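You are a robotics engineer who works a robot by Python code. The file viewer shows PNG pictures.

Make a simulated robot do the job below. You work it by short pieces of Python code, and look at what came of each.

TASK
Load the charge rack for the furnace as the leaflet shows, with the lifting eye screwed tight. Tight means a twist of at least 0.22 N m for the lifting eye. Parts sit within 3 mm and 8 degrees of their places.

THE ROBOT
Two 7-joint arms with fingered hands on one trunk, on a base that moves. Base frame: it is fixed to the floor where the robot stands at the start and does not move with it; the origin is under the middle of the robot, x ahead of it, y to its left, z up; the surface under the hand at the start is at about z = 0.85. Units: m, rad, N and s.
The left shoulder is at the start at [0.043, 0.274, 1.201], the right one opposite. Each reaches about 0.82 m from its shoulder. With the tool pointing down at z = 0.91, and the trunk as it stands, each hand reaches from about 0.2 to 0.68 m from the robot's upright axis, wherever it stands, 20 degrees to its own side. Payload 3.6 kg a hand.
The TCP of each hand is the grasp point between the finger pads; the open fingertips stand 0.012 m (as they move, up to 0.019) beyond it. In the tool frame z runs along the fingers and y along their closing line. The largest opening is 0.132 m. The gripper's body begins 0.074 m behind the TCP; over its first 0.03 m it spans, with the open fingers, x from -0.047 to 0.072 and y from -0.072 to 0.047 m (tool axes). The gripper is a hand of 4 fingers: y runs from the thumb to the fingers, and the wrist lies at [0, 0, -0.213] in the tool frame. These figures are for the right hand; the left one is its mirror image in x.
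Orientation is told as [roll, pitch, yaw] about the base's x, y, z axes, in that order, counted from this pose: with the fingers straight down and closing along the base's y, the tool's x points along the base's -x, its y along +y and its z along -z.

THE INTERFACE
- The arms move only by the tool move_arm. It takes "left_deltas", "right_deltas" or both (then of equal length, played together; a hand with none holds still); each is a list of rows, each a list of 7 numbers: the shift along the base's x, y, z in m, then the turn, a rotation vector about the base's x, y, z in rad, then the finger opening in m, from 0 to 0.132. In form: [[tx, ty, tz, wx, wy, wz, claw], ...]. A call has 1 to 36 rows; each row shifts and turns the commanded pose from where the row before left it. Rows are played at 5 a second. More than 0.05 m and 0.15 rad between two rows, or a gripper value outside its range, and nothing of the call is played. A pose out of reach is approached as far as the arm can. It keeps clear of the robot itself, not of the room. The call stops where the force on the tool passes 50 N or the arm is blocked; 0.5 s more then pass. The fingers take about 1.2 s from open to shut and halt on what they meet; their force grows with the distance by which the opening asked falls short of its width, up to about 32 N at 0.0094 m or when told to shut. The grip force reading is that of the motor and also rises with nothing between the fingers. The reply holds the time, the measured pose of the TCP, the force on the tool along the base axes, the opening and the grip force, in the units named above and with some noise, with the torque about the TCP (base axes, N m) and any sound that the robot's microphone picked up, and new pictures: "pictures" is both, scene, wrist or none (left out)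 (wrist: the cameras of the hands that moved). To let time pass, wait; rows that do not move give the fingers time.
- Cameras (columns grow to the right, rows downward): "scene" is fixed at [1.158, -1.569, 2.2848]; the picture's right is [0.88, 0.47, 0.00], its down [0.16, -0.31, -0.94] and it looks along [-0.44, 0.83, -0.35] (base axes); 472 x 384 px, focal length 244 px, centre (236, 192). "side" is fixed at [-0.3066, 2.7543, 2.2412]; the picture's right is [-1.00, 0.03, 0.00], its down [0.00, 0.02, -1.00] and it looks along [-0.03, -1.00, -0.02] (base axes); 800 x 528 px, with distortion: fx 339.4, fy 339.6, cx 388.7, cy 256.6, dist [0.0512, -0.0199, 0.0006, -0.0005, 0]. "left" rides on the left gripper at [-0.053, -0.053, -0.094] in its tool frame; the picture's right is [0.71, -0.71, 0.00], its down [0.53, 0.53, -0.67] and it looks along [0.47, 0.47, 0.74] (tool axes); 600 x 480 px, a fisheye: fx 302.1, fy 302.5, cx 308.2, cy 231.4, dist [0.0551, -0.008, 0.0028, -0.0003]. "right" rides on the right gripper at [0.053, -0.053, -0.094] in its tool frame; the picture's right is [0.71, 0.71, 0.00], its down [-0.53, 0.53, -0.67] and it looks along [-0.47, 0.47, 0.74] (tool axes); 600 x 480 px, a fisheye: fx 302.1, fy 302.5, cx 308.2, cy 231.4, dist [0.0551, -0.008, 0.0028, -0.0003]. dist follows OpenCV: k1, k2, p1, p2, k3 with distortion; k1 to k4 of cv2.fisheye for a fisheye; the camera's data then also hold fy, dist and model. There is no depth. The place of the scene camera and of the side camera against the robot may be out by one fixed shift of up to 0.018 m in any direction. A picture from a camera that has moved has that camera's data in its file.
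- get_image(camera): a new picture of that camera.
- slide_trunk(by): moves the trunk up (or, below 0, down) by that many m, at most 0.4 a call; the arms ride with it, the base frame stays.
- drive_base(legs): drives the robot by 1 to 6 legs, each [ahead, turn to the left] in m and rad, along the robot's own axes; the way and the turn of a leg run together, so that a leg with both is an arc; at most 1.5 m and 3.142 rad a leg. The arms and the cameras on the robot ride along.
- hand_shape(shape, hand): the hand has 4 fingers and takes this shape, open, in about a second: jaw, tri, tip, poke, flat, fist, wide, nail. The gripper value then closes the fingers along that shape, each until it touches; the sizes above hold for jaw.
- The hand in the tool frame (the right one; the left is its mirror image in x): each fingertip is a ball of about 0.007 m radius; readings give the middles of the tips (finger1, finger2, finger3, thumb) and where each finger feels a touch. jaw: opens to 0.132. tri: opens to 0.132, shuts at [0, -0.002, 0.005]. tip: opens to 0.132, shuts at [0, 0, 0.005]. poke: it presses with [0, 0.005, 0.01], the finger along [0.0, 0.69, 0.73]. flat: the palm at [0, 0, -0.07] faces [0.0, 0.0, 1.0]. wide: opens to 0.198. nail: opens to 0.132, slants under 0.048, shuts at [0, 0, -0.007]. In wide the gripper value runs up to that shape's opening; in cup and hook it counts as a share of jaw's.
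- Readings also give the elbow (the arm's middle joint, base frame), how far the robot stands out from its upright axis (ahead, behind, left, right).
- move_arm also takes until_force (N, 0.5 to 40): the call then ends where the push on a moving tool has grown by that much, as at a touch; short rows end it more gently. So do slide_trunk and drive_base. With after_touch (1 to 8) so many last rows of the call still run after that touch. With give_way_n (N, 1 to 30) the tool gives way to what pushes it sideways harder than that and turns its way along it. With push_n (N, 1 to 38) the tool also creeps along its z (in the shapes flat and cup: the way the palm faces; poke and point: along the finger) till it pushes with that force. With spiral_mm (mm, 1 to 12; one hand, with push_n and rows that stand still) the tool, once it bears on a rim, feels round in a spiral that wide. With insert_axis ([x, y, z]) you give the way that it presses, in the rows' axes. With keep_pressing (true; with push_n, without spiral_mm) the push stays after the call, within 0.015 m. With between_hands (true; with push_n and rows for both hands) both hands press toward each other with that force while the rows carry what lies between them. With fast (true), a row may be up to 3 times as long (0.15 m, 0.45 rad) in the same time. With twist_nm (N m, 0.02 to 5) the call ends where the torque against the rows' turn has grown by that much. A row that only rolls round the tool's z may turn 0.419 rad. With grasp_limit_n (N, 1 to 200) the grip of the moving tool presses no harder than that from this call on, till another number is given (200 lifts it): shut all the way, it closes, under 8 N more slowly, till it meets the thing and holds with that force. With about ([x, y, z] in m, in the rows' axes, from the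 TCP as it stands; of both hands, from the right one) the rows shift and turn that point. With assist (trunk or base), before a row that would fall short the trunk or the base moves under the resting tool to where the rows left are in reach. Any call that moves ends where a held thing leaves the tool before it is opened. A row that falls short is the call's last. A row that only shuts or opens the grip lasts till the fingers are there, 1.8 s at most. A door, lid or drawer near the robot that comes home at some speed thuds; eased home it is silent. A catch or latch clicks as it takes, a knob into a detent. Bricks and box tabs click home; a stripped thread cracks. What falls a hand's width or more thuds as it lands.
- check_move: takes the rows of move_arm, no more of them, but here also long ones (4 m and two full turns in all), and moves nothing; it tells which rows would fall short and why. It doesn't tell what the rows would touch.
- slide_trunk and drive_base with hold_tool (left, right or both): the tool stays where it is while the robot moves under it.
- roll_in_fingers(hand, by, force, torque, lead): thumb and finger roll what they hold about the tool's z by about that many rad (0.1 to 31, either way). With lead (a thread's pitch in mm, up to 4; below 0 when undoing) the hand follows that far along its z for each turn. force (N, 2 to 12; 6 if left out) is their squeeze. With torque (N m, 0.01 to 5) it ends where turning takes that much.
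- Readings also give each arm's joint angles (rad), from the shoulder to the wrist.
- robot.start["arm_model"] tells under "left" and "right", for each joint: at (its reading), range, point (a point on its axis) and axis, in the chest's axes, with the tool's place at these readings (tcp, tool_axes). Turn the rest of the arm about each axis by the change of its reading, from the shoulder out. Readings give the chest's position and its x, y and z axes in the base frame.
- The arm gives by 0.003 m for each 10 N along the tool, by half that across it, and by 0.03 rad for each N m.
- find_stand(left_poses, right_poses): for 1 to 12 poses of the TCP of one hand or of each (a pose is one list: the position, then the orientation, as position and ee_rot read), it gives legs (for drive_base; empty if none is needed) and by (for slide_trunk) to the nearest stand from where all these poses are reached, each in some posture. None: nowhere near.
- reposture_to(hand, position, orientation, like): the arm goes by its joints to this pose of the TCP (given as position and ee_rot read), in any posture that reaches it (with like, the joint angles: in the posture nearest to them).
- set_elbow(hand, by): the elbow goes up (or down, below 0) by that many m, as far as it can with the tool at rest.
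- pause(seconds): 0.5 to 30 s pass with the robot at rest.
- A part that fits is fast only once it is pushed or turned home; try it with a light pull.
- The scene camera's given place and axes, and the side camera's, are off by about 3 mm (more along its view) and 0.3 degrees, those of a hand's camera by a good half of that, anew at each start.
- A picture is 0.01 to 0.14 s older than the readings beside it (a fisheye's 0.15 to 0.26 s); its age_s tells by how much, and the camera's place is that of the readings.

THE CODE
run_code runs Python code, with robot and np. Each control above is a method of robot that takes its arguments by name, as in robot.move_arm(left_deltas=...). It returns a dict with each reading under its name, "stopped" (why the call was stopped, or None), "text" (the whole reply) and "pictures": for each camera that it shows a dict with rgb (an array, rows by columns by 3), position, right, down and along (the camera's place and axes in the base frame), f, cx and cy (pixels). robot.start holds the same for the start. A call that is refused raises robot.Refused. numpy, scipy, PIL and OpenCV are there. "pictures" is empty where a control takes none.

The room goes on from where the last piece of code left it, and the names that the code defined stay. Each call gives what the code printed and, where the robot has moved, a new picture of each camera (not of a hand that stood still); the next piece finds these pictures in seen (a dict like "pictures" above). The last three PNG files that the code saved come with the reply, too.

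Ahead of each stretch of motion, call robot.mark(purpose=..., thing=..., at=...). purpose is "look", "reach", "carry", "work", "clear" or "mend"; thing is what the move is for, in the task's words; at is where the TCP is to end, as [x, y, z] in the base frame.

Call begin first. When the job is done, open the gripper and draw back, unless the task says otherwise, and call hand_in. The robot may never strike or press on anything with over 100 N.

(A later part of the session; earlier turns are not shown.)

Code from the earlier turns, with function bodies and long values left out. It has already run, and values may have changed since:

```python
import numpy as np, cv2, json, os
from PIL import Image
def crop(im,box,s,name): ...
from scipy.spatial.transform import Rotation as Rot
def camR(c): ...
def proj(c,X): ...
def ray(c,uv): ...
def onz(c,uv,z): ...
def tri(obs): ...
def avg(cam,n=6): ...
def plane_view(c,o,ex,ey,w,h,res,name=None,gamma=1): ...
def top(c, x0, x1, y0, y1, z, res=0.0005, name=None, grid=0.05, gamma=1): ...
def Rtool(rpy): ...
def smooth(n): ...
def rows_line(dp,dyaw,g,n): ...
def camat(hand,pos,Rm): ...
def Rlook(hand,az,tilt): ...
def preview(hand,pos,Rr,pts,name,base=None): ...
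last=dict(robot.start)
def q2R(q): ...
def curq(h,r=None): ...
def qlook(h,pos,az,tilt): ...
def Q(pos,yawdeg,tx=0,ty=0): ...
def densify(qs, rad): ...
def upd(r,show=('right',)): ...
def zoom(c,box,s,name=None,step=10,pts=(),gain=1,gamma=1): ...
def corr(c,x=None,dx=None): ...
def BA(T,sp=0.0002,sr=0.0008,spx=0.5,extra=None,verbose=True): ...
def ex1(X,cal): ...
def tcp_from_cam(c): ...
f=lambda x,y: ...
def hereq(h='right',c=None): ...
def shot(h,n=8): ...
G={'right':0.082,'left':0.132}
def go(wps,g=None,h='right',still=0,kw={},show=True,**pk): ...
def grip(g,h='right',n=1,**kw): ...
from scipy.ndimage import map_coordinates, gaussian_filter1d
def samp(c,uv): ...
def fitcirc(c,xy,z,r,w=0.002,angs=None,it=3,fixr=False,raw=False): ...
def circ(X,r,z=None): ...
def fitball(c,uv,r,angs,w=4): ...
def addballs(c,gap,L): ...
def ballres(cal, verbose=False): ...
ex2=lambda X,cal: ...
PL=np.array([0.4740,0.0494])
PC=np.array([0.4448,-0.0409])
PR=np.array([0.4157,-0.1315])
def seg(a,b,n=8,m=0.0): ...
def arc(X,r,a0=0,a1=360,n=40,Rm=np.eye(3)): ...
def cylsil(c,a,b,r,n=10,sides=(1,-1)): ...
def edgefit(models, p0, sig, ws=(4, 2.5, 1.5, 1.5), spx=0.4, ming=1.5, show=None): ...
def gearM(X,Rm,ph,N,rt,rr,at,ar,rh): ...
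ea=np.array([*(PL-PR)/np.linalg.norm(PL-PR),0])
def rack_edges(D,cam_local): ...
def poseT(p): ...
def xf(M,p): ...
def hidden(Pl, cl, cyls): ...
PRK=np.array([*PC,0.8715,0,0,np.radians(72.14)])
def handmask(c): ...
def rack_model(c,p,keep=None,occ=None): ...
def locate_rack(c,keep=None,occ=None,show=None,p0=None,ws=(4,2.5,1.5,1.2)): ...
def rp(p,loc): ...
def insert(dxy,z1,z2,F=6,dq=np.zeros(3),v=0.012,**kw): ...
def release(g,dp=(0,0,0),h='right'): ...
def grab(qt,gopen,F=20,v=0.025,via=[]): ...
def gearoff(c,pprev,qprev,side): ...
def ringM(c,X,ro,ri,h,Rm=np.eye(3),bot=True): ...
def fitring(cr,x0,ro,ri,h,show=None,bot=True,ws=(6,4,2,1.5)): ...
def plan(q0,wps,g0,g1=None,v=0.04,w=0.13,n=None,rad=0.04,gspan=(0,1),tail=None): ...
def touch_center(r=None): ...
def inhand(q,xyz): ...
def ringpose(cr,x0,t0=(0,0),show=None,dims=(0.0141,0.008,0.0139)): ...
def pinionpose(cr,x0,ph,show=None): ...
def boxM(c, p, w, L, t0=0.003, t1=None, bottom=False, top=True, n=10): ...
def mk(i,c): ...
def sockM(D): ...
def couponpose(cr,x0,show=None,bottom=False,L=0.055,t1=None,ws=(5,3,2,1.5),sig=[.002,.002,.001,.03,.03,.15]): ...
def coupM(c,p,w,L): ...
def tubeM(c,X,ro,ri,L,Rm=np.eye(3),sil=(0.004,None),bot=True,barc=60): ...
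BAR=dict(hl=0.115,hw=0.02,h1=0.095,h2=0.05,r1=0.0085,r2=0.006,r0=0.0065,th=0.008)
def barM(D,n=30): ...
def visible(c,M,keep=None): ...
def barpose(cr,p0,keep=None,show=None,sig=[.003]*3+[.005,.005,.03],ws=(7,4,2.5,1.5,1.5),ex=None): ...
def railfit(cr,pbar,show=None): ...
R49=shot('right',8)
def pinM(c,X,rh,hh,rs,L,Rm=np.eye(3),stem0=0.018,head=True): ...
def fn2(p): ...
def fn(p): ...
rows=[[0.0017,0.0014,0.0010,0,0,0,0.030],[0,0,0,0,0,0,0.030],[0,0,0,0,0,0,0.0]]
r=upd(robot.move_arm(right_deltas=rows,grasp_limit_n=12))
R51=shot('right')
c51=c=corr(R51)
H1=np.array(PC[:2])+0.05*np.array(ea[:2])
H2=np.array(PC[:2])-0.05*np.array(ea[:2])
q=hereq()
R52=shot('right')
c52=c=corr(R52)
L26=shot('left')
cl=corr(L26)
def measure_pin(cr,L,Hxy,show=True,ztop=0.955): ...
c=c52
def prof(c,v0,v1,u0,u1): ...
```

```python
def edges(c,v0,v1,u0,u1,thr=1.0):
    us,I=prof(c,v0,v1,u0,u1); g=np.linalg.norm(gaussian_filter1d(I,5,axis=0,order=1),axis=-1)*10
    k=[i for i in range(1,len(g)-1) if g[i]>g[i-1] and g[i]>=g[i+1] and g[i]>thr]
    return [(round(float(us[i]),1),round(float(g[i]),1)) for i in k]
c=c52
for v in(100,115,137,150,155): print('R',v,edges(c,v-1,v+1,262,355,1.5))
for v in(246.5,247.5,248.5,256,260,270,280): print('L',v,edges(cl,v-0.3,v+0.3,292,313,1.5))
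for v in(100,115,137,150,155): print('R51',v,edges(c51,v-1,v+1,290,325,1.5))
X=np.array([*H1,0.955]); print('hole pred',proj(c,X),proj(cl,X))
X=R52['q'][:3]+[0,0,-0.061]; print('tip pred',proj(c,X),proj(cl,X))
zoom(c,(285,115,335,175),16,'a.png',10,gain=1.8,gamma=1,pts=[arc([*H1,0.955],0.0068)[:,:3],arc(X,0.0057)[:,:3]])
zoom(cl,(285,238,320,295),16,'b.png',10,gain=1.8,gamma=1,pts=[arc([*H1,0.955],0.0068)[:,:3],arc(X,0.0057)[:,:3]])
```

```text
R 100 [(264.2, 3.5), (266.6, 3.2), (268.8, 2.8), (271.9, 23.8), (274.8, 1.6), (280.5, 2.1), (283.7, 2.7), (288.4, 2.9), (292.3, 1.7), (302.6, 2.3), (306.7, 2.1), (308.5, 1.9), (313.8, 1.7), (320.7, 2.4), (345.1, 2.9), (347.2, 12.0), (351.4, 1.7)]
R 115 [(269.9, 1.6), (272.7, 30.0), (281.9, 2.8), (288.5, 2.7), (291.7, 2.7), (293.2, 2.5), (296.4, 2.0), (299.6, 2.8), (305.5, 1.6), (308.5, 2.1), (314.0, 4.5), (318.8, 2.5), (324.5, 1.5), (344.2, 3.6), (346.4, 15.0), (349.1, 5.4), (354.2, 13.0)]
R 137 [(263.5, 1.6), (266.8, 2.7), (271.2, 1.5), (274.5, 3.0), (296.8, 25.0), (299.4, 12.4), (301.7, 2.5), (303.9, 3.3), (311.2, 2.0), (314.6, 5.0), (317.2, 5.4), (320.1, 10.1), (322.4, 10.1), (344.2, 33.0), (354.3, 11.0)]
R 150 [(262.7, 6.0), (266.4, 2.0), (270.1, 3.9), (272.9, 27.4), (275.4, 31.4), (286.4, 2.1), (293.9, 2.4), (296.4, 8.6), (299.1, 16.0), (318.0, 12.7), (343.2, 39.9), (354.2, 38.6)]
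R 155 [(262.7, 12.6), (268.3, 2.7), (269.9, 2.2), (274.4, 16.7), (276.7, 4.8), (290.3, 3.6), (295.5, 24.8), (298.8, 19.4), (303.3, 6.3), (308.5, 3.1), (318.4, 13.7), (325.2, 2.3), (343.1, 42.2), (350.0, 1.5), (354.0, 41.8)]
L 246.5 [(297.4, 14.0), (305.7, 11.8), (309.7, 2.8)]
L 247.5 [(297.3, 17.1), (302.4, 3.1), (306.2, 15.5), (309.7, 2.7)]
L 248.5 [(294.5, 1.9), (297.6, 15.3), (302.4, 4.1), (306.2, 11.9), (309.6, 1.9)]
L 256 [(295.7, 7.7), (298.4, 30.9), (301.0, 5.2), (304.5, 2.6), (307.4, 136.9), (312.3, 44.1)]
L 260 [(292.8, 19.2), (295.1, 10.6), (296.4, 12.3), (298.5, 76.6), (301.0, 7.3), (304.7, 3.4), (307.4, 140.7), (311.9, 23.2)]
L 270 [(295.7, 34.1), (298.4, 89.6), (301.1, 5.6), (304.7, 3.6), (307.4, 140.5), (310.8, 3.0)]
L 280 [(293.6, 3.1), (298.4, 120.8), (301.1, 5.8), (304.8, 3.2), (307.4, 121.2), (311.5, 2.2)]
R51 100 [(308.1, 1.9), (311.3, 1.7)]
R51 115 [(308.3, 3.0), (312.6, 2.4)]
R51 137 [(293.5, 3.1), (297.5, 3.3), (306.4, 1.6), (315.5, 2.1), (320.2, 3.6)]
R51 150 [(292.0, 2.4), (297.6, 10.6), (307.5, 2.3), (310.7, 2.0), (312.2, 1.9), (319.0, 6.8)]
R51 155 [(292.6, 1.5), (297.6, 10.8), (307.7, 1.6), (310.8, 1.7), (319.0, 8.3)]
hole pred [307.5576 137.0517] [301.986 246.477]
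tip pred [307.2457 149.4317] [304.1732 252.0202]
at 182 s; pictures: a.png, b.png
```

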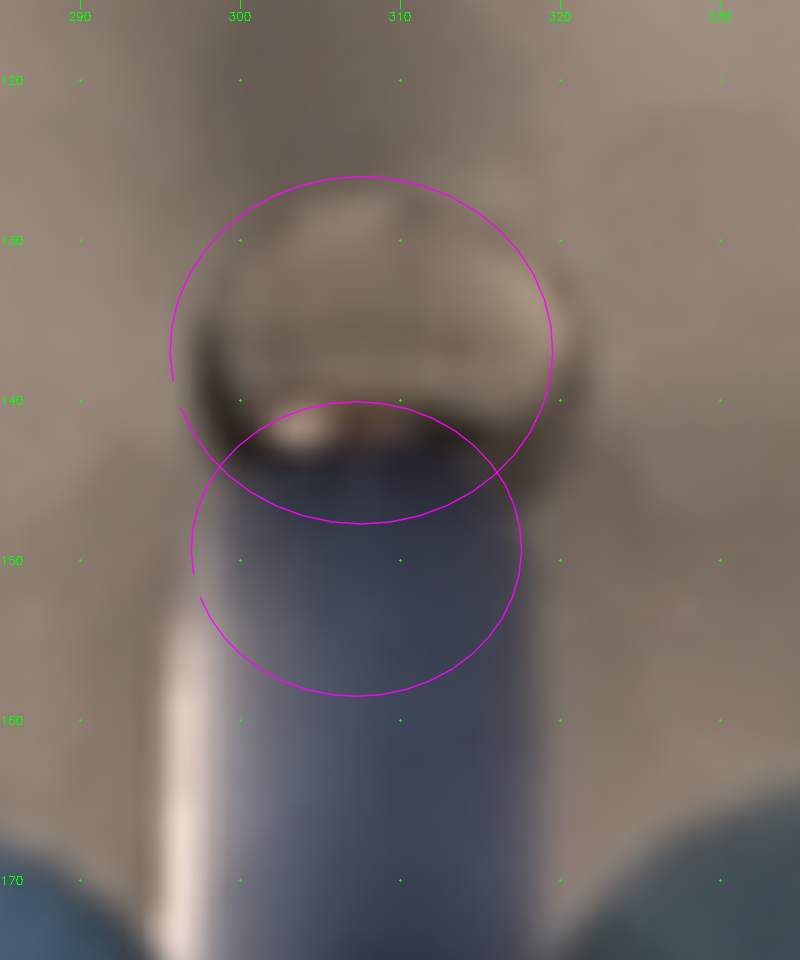

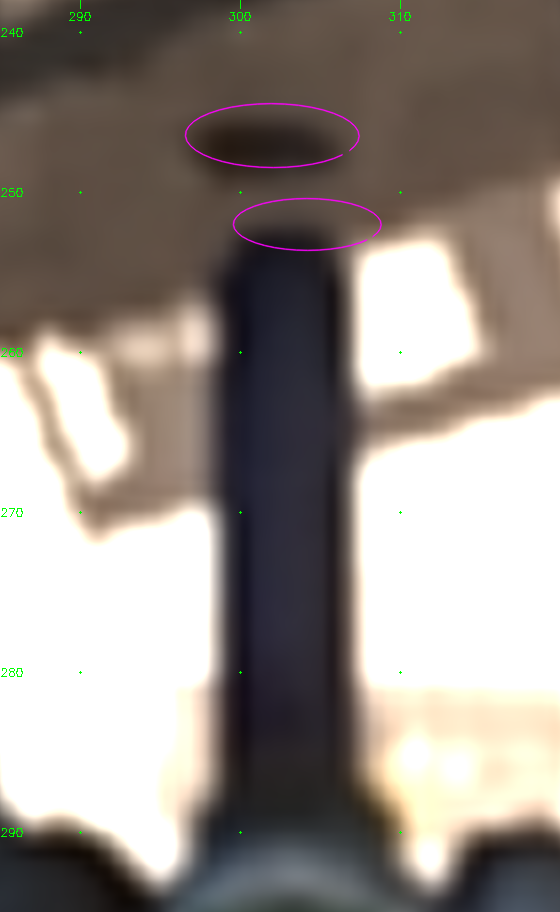

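```python
print(PRK,PC,PL,PR)
def rackM(c,p,hb=None):
    # p: x,y,ztop(bar),0,0,yaw ; silhouettes of posts & sleeve & bar edges
    t,Rm=poseT(p); E=[]
    hl,hw=BAR['hl'],BAR['hw']
    return t,Rm
p0=np.array([PC[0],PC[1],0.955,0,0,np.radians(72.14)])
def leftmodel(p):
    t,Rm=poseT(p); T=lambda v:t+Rm@np.array(v,float); hl,hw=BAR['hl'],BAR['hw']
    E=[xf(seg([-0.10,hw,0],[hl-0.004,hw,0],30),p),xf(seg([0.0,hw,-0.007],[0.08,hw,-0.007],12),p),xf(seg([-0.10,-hw,0],[-0.01,-hw,0],10),p),xf(seg([0.03,-hw,0],[0.11,-hw,0],10),p),
       xf(seg([hl,-hw,0],[hl,hw,0],8,0.1),p),xf(seg([hl,-hw,-0.006],[hl,-hw,-0.001],3),p),
       cylsil(cl,T([0,0,-0.065]),T([0,0,-0.022]),p[6],12),
       cylsil(cl,T([0.095,0,0.003]),T([0.095,0,0.010]),p[7],5),cylsil(cl,T([-0.095,0,0.004]),T([-0.095,0,0.011]),p[7],5),
       cylsil(cl,T([0,0,0.003]),T([0,0,0.010]),0.005,4)]
    return np.vstack(E)
pp,sd,rms=edgefit([(cl,leftmodel)],[*p0,0.0105,0.007],[.002,.002,.002,.004,.006,.004,.001,.001],ws=(3,2,1.5,1.5),show=['a.png'])
print(pp,np.degrees(pp[5]),sd*1e3,rms)
t,Rm=poseT(pp[:6])
for s in(0.05,-0.05,0,0.095): print(s,proj(cl,t+Rm@[s,0,0]),proj(cl,t+Rm@[s,0,0.01]))
zoom(c52,(255,15,365,160),8,'b.png',10,gain=1.5,pts=[arc([*H1,0.955],0.0068)[:,:3],arc([PC[0],PC[1],0.955],0.0068)[:,:3],arc([PC[0],PC[1],0.966],0.005)[:,:3]])
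```

```text
[ 0.4448 -0.0409  0.8715  0.      0.      1.2591] [ 0.4448 -0.0409] [0.474  0.0494] [ 0.4157 -0.1315]
[ 0.4438 -0.0415  0.9561  0.0011  0.0011  1.2615  0.0114  0.0071] 72.27784716377421 [0.4876 1.097  0.5053 2.4205 3.5027 2.9764 0.176  0.1688] 0.20624041517632374
0.05 [300.9691 247.2875] [300.9192 254.8113]
-0.05 [254.3013 264.6217] [253.9005 271.0878]
0 [275.6127 256.7307] [275.3454 263.7034]
0.095 [327.9247 237.1841] [328.1754 245.2313]
at 182 s; pictures: a.png, b.png
```

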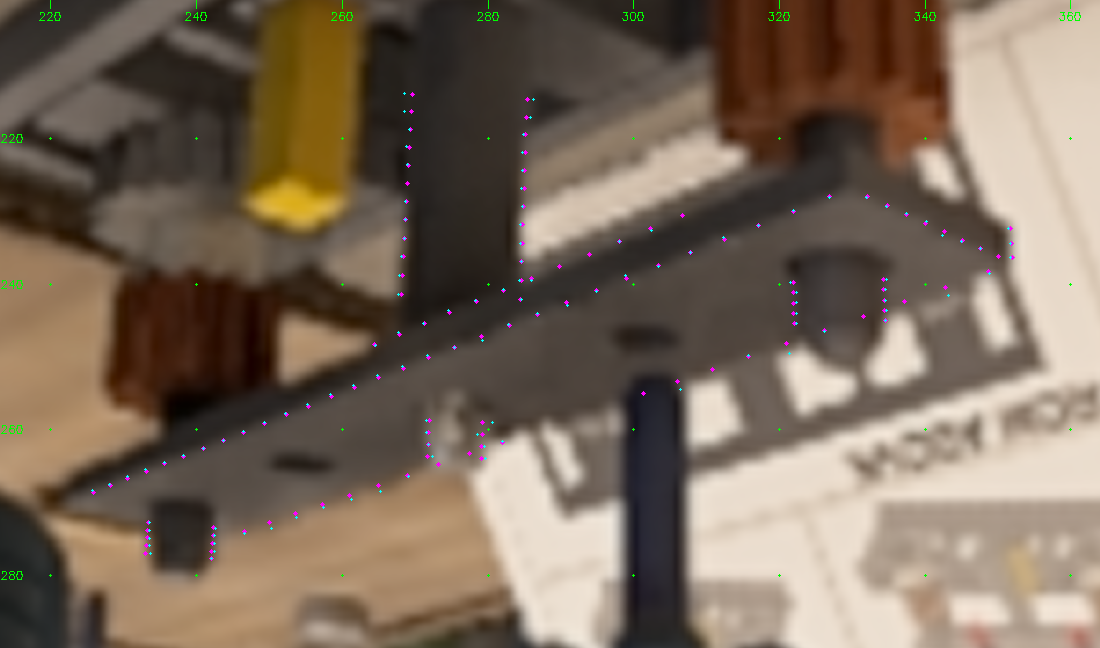

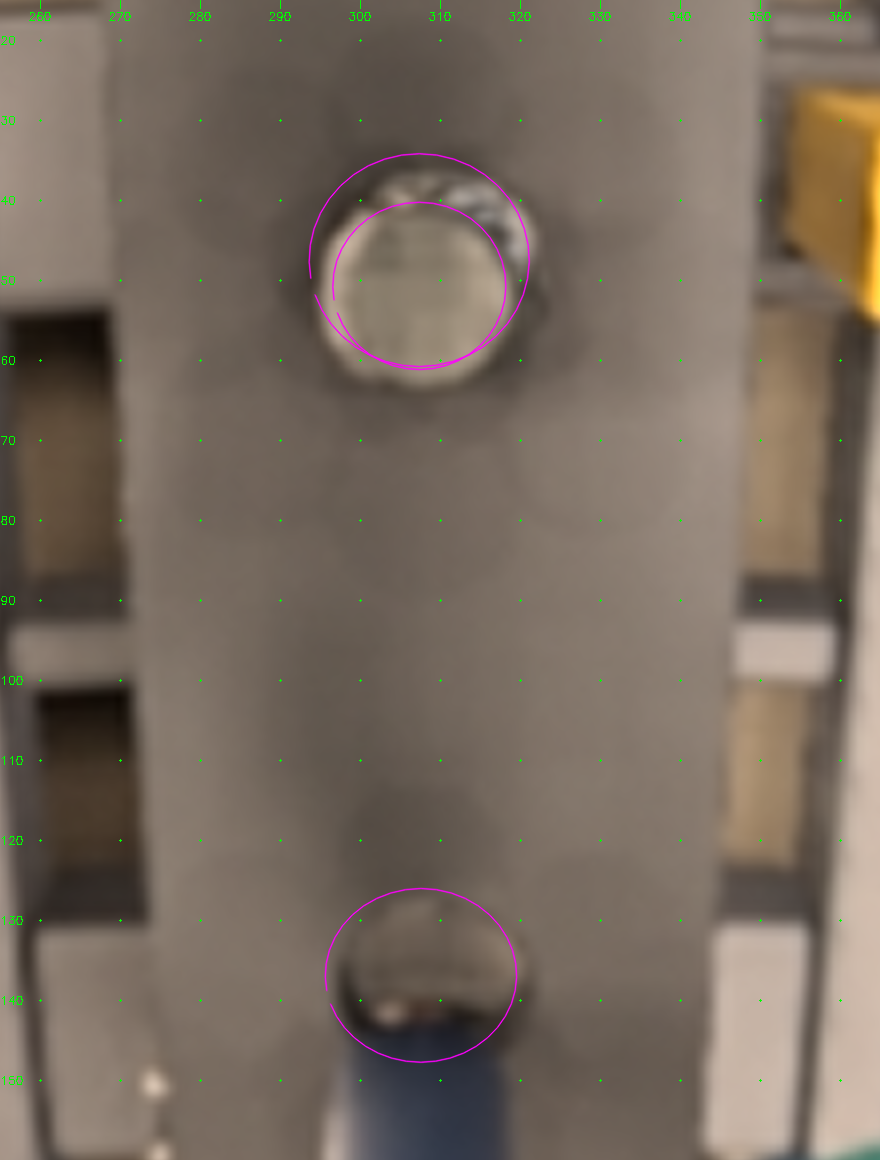

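```python
r=insert(np.array([-0.0017,-0.0020]),1.019,0.9695,F=4,v=0.008)
R53=shot('right'); L27=shot('left'); print(last['right_touch'])
zoom(L27,(230,180,360,300),8,'a.png',10,gamma=0.7)
```

```text
right p [0.4603 0.0055 0.9698] tilt [ 0.    -0.002] yaw 27.2 F [-0.9, -0.6, -0.1] T [-0.01, -0.05, 0.0] gap 0.0184 gf 12.5 | stop: None t 185.0
   n 9 cam-tcp [0.4602 0.0059 0.9693] err mm [ 0.5 -2.3 -0.2] tilt [-0.0025 -0.0022]
[[0.0115, 0.0007, 0.0056], [0.0005, 0.0103, 0.0047], [-0.0113, 0.0, 0.004], [0.0004, -0.0104, 0.0047]]
at 185 s; pictures: scene, right, side, a.png
```

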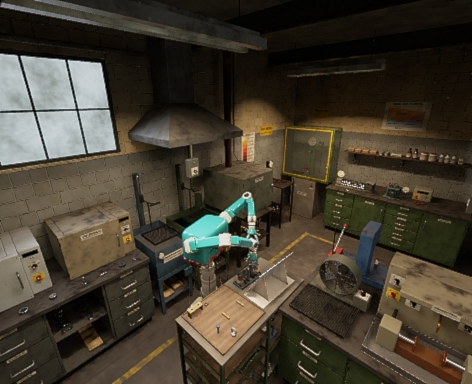

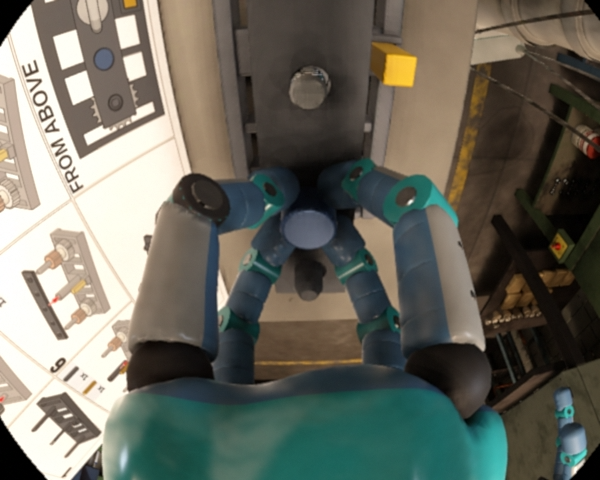

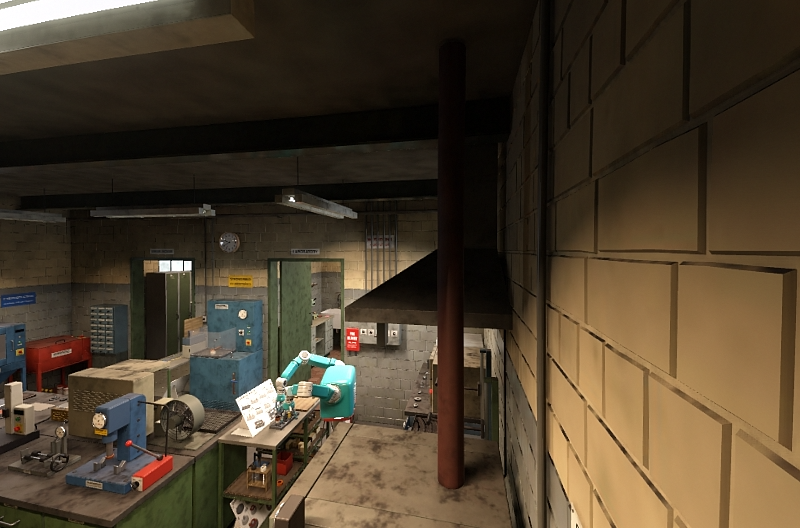

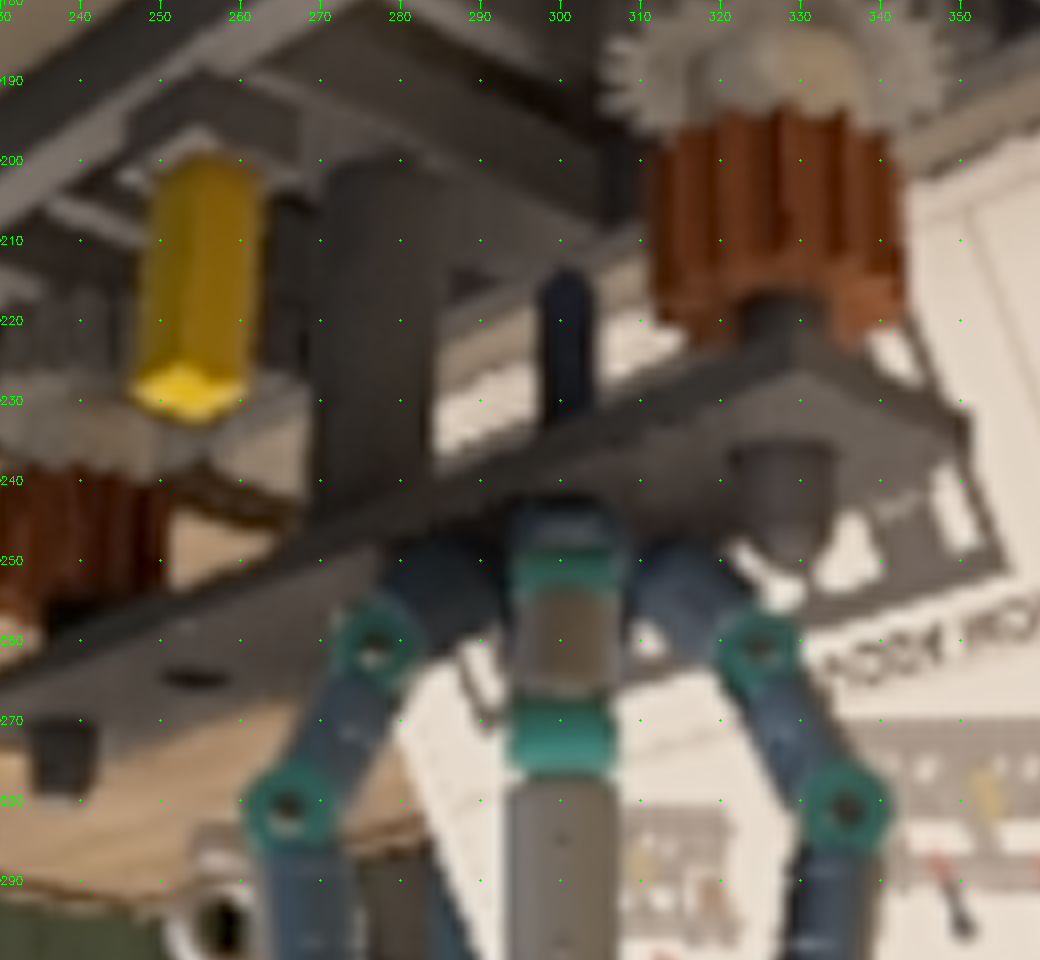

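```python
E0=np.array([0.585,-0.565,0.885])
ims=[]
for nme in ['R0','R6','R11','R12','R21','R22','L2','L27']:
    cc=globals()[nme]
    if 'hand' not in cc: cc['hand']='right' if nme[0]=='R' else 'left'
    cc=corr(cc); uv=proj(cc,E0); D=np.linalg.norm(E0-cc['position']); h=max(16,int(0.065/D*302))
    print(nme,np.round(uv),round(D,3),np.round(cc['position'],3))
    im=zoom(cc,(int(uv[0])-h,int(uv[1])-h,int(uv[0])+h,int(uv[1])+h),350/(2*h),None,0,gamma=0.8)
    im=cv2.resize(im,(350,350)); cv2.putText(im,nme,(5,20),0,0.7,(0,255,0),2); ims.append(im)
Image.fromarray(np.vstack([np.hstack(ims[:4]),np.hstack(ims[4:])])).save('a.png')
q0=hereq()
for yw in(27,0,-20):
    rows=plan(q0,[Q([q0[0],q0[1],1.02],27),Q([0.42,-0.28,1.02],(27+yw)/2),Q([0.4955,-0.600,1.0],yw),Q([0.4955,-0.600,0.918],yw)],0.04)
    print(yw,len(rows),robot.check_move(right_deltas=rows)['text'][:300])
```

```text
R0 [99. 97.] 0.554 [ 0.281 -0.402  1.318]
R6 [ 27. 208.] 0.31 [ 0.32  -0.599  1.042]
R11 [ 74. 293.] 0.286 [ 0.347 -0.669  1.004]
R12 [ 57. 336.] 0.271 [ 0.349 -0.673  0.963]
R21 [106. 254.] 0.231 [ 0.402 -0.626  1.012]
R22 [ 76. 306.] 0.209 [ 0.402 -0.625  0.967]
L2 [257. 292.] 0.955 [0.306 0.324 1.095]
L27 [257. 292.] 0.954 [0.305 0.323 1.094]
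27 22 every row is in reach
right fingertips at the last pose, as now bent (base frame): [[0.48, -0.607, 0.914], [0.487, -0.587, 0.914], [0.506, -0.594, 0.914], [0.5, -0.613, 0.914]]
0 22 every row is in reach
right fingertips at the last pose, as now bent (base frame): [[0.478, -0.6, 0.914], [0.493, -0.585, 0.914], [0.507, -0.6, 0.914], [0.493, -0.614, 0.914]]
-20 22 every row is in reach
right fingertips at the last pose, as now bent (base frame): [[0.479, -0.595, 0.914], [0.499, -0.586, 0.914], [0.507, -0.605, 0.914], [0.489, -0.613, 0.914]]
at 185 s; pictures: scene, side, a.png
```

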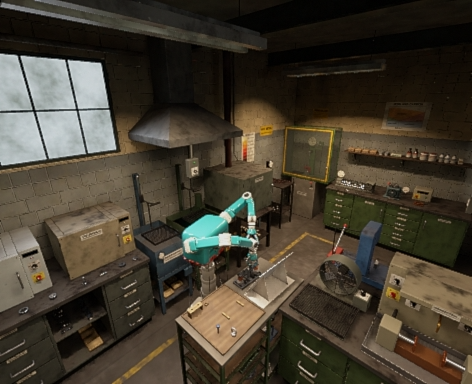

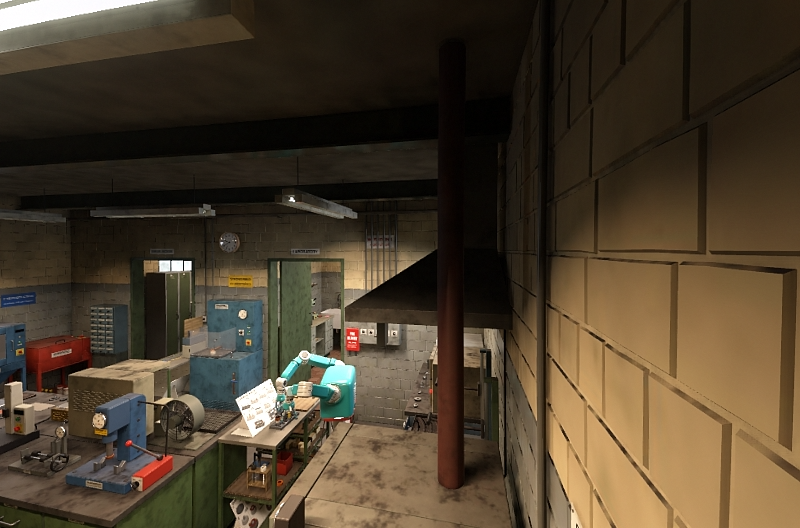

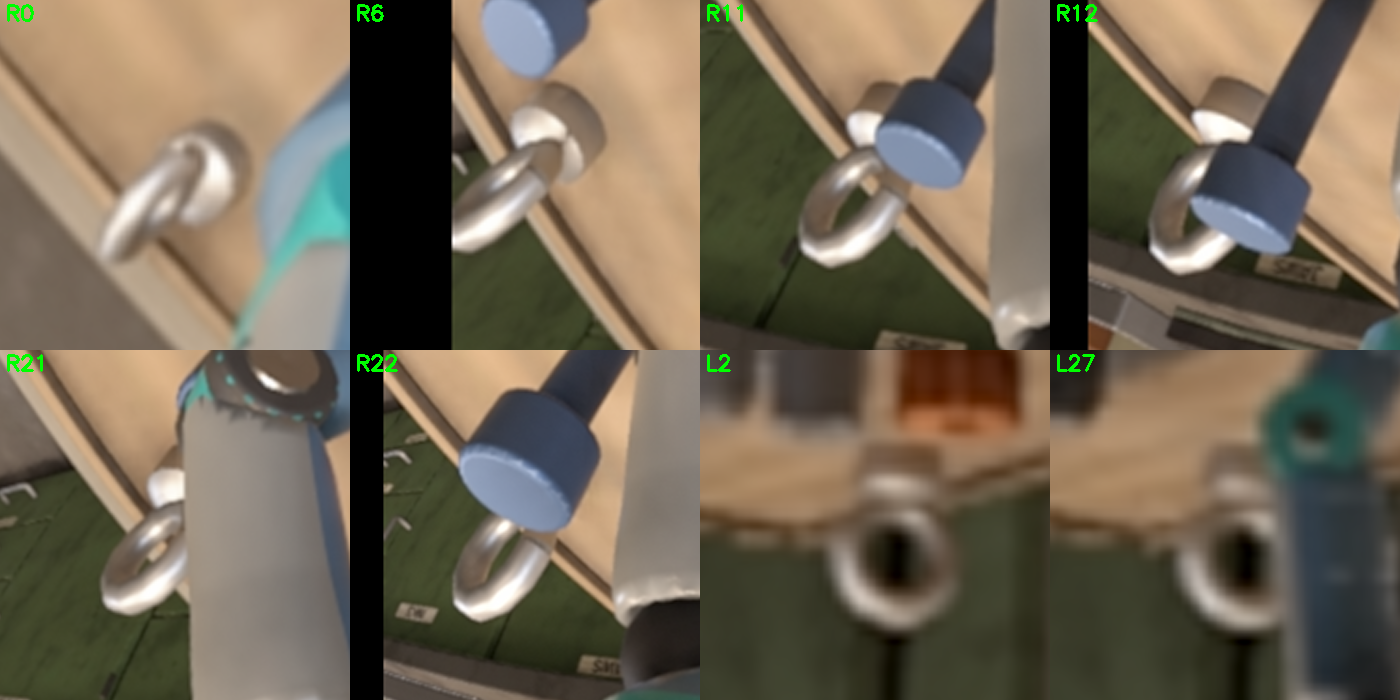

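```python
def simcam(q,base=None):
    base=base or R49; cb=corr(base); qb=base['q']
    Rr=(q2R(q)*q2R(qb).inv()).as_matrix(); o=dict(cb); o.pop('raw',None)
    o['position']=q[:3]+Rr@(cb['position']-qb[:3])
    for k in('right','down','along'): o[k]=Rr@cb[k]
    return o
im=np.clip(R49['rgb'],0,255).astype(np.uint8).copy(); im=cv2.resize(im,(1200,960))
for yw,z,col in[(27,0.951,(255,0,0)),(27,0.99,(255,128,0)),(10,0.951,(0,255,0)),(-10,0.951,(0,0,255)),(-24,0.951,(255,0,255)),(45,0.951,(0,255,255)),(60,0.951,(255,255,0))]:
    cs=simcam(Q([0.4955,-0.6,z],yw))
    for P in (arc([0.585,-0.565,0.856],0.014)[:,:3],arc([0.585,-0.565,0.897],0.022,Rm=Rot.from_euler('xz',[90,-10],degrees=True).as_matrix())[:,:3]):
        cv2.polylines(im,[np.round(proj(cs,P)*2).astype(np.int32)],True,col,1)
Image.fromarray(im).save('a.png')
```

```text
at 185 s; pictures: a.png
```

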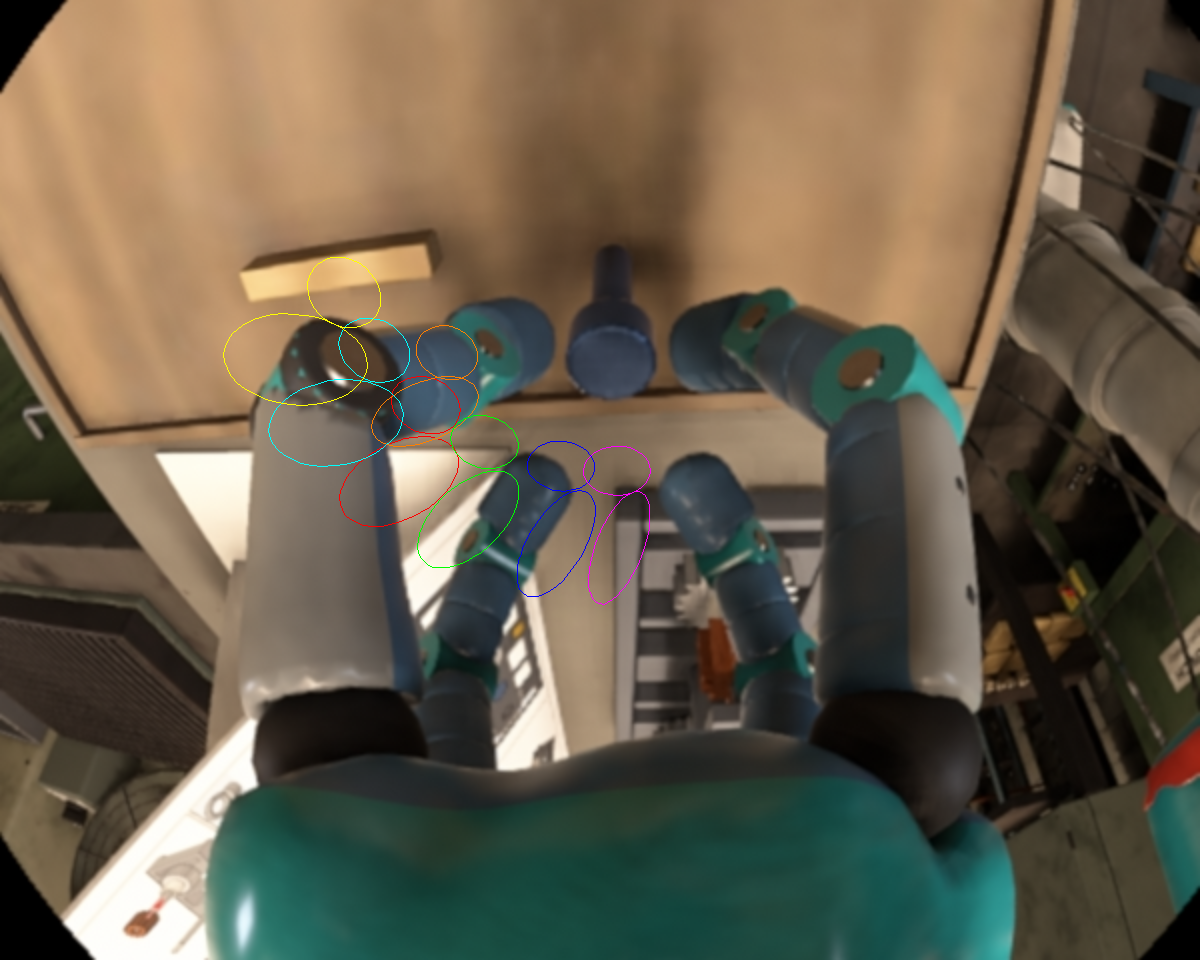

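```python
robot.mark(purpose='clear',thing='first blue pin',at=[0.460,0.006,1.005])
release(0.036)
robot.mark(purpose='reach',thing='second blue pin',at=[0.4955,-0.600,0.9185])
q0=hereq()
go([Q([q0[0],q0[1],1.012],27),Q([0.415,-0.16,1.015],24),Q([0.42,-0.30,1.01],21),Q([0.4955,-0.600,0.985],13),Q([0.4955,-0.600,0.951],13)],g=0.04,v=0.045,rad=0.03)
R54=shot('right'); c54=c=corr(R54); L28=shot('left'); print(R54['q'])
zoom(L28,(230,180,360,300),8,'a.png',10,gamma=0.7)
zoom(c,(180,100,360,300),5.5,'b.png',10,gamma=0.8)
```

```text
right p [0.4601 0.0059 0.97  ] tilt [ 0.    -0.002] yaw 27.2 F [-0.6, -0.6, -0.2] T [0.0, 0.0, -0.03] gap 0.0366 gf 0.1 | stop: None t 186.4
right p [ 0.4922 -0.6008  0.9524] tilt [0.002 0.003] yaw 12.9 F [0.3, -0.4, 1.0] T [0.0, 0.03, -0.01] gap 0.0398 gf 0.1 | stop: None t 190.6
   n 19 cam-tcp [ 0.4939 -0.6006  0.9518] err mm [-1.6 -0.6  0.8] tilt [0.0029 0.0036]
[ 0.4939 -0.6006  0.9518  0.0029  0.0036  0.2256]
at 191 s; pictures: scene, right, side, a.png, b.png
```

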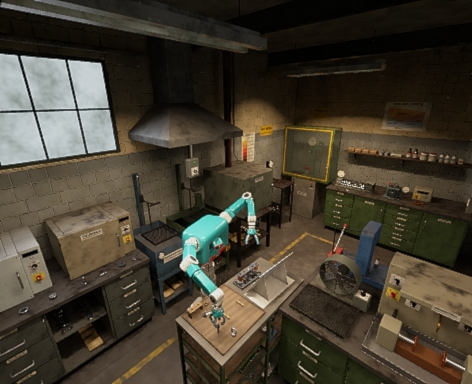

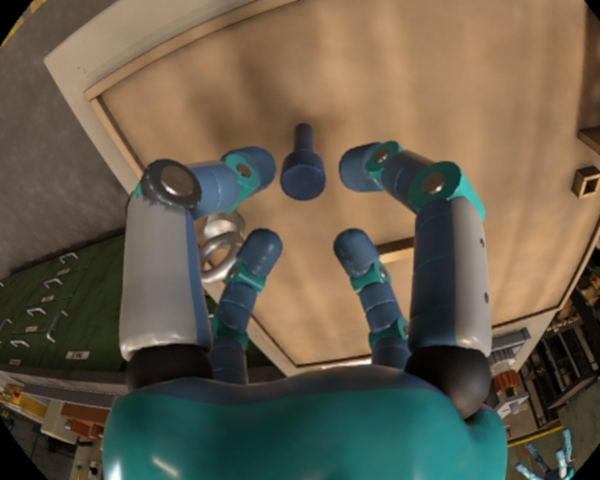

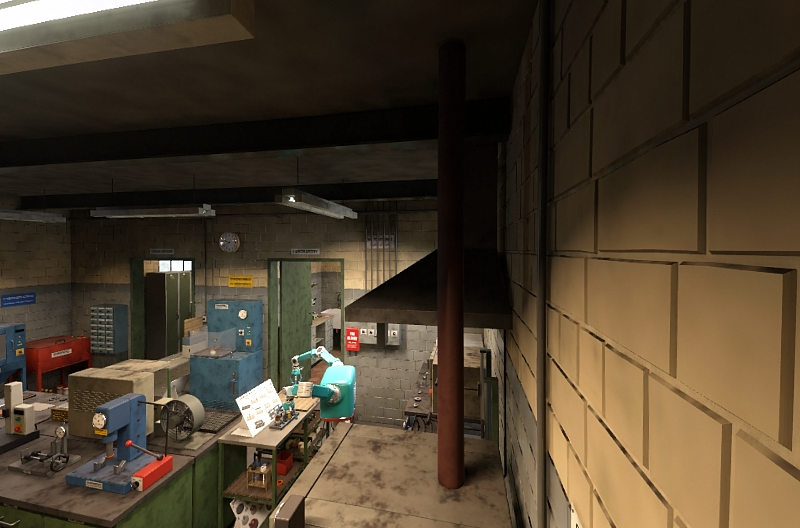

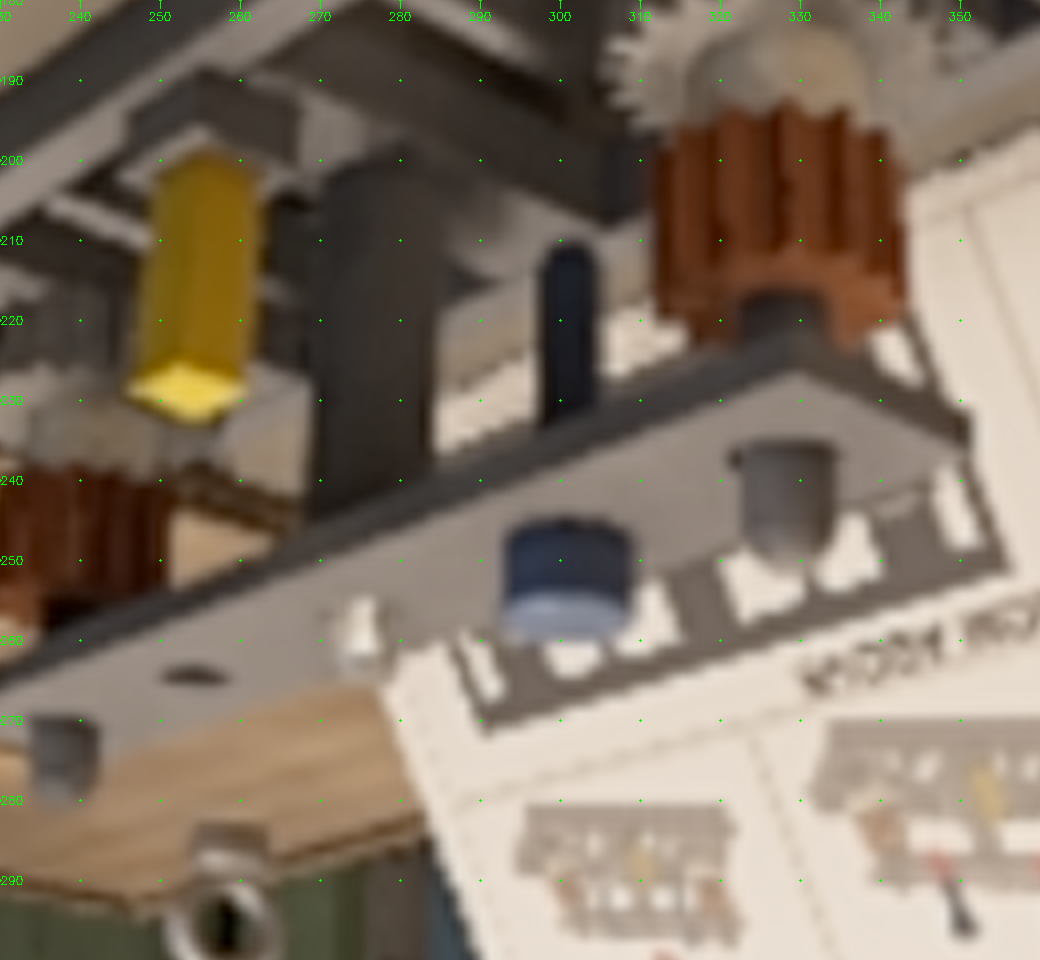

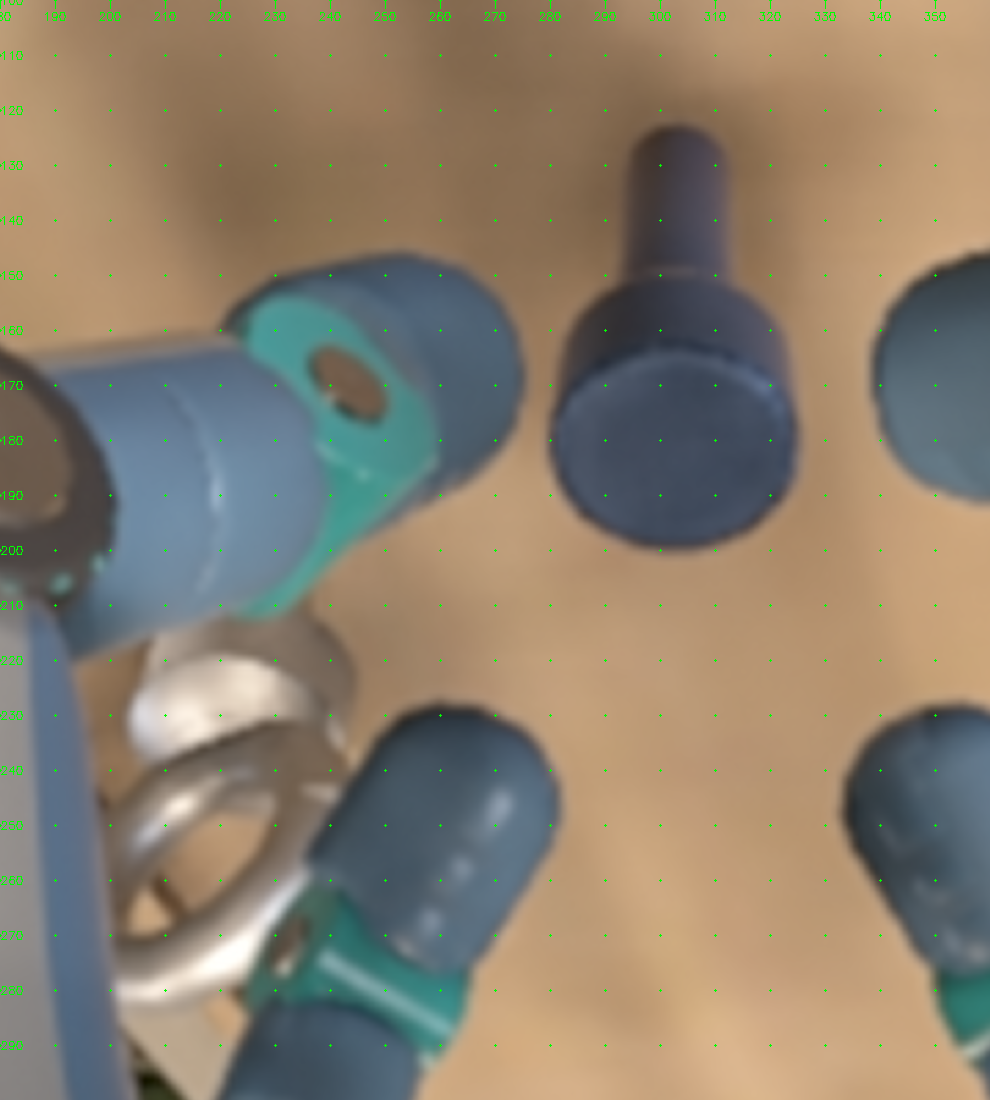

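```python
c=c54
def fn(p): return pinM(c,p[:3],0.0109,0.0135,0.0057,p[3],stem0=0.016)
p,sd,rms=edgefit([(c,fn)],[0.4975,-0.599,0.9195,0.063],[.003,.003,.002,.001],ws=(4,2.5,1.5,1.5))
print(p,sd*1e3,rms,'rel',p[:3]-R54['q'][:3])
P2=p[:3].copy()
assert abs(P2[2]-0.9195)<0.003 and rms<0.4
go([Q([P2[0],P2[1],0.938],13),Q([P2[0],P2[1],P2[2]-0.0005],13)],g=0.034,v=0.02,rad=0.01)
R55=shot('right'); c55=c=corr(R55)
def fn(p): return pinM(c,p[:3],0.0109,0.0135,0.0057,p[3],stem0=0.014)
p,sd,rms=edgefit([(c,fn)],[*P2,0.063],[.003,.003,.002,.001],ws=(6,4,2.5,1.5,1.5),show=['a.png'])
print(p,sd*1e3,rms,'rel',p[:3]-R55['q'][:3]); rel=p[:3]-R55['q'][:3]
```

```text
[ 0.4976 -0.5988  0.919   0.0629] [0.1484 0.2224 0.3793 0.4169] 0.19133680328172806 rel [ 0.0037  0.0018 -0.0329]
right p [ 0.4959 -0.5991  0.9202] tilt [-0.001 -0.006] yaw 13.0 F [-0.1, -0.1, 0.4] T [-0.01, 0.01, 0.0] gap 0.0355 gf 0.1 | stop: None t 191.8
   n 4 cam-tcp [ 0.4979 -0.5991  0.9197] err mm [ 0.3 -0.3  1.2] tilt [-0.0006 -0.006 ]
[ 0.4964 -0.5988  0.9193  0.0631] [0.1267 0.1835 0.2517 0.3435] 0.19808678968928348 rel [-0.0015  0.0003 -0.0004]
at 192 s; pictures: scene, right, side, a.png
```

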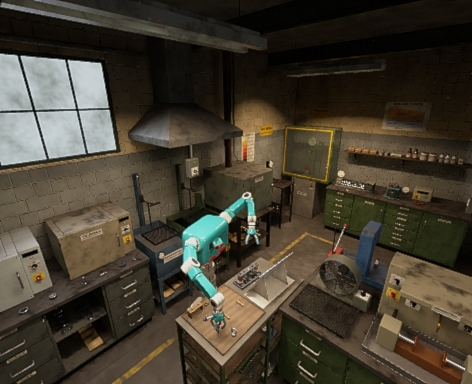

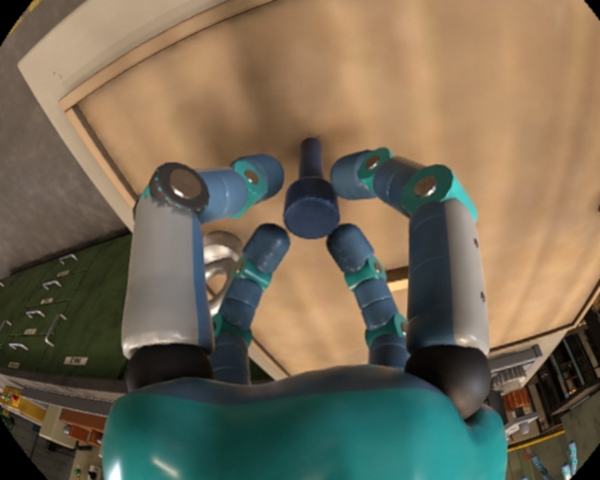

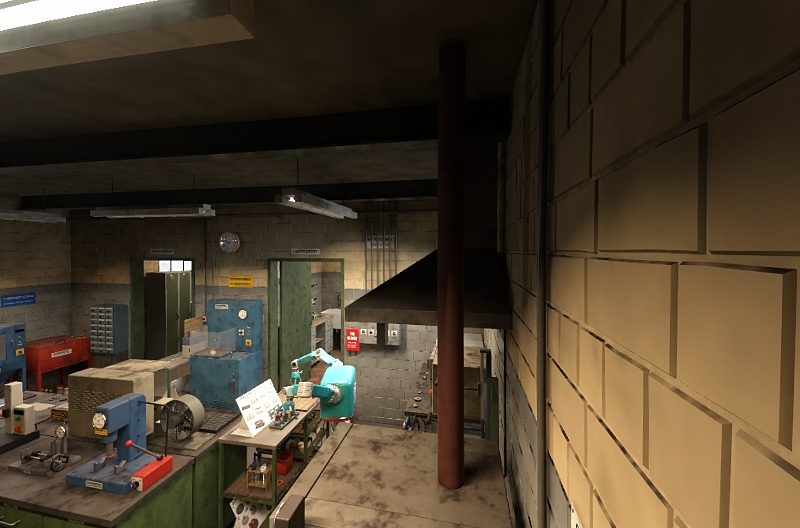

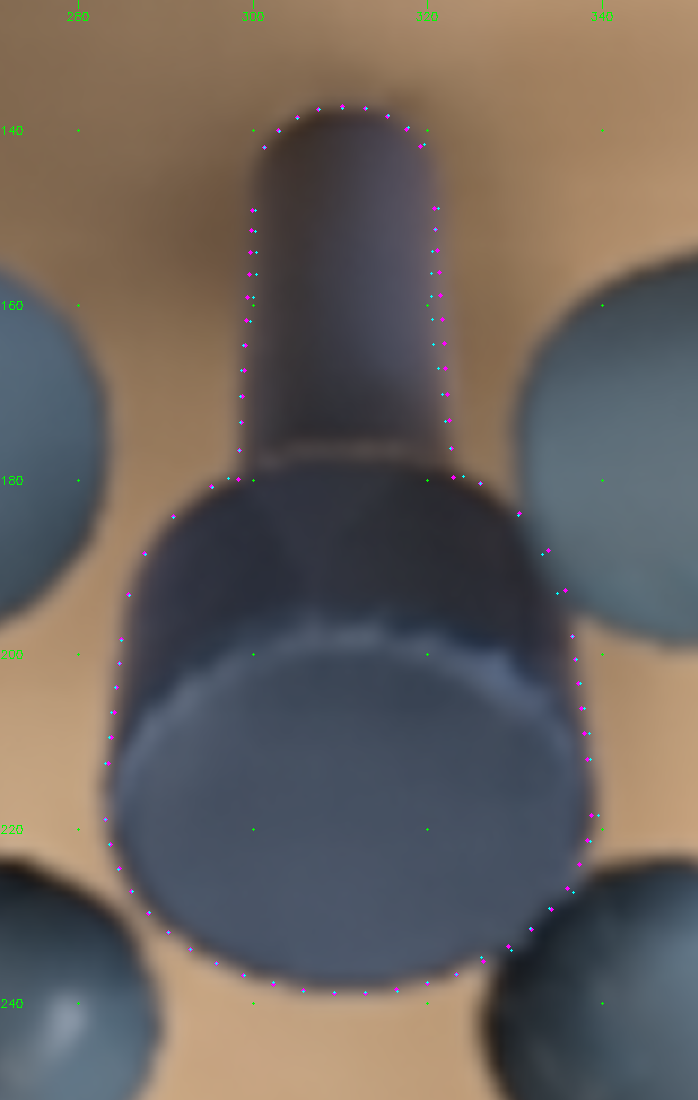

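```python
rows=[[-0.0012,0.0004,-0.0016,0,0,0,0.030],[0,0,0,0,0,0,0.030],[0,0,0,0,0,0,0.0]]
r=upd(robot.move_arm(right_deltas=rows,grasp_limit_n=12)); G['right']=0.0
print(r['right_fingertips'],r.get('right_touch'))
R56=shot('right'); c56=c=corr(R56); print(R56['q'])
zoom(c,(245,110,365,280),6,'a.png',10,gamma=0.75)
```

```text
right p [ 0.4942 -0.5983  0.9177] tilt [-0.001 -0.006] yaw 13.0 F [-0.5, -0.2, -0.5] T [-0.02, -0.02, 0.0] gap 0.0213 gf 12.1 | stop: None t 193.4
[[0.0155, 0.0006, 0.0037], [0.0005, 0.0139, 0.0046], [-0.015, 0.0007, 0.0034], [0.0, -0.0154, 0.0056]] [[0.012, 0.0003, 0.0043], [-0.0002, 0.0099, 0.0047], [-0.0102, -0.0002, 0.0027], [-0.0003, -0.0108, 0.0044]]
[ 0.4966 -0.5987  0.9169 -0.0016 -0.0059  0.2258]
at 193 s; pictures: scene, right, side, a.png
```

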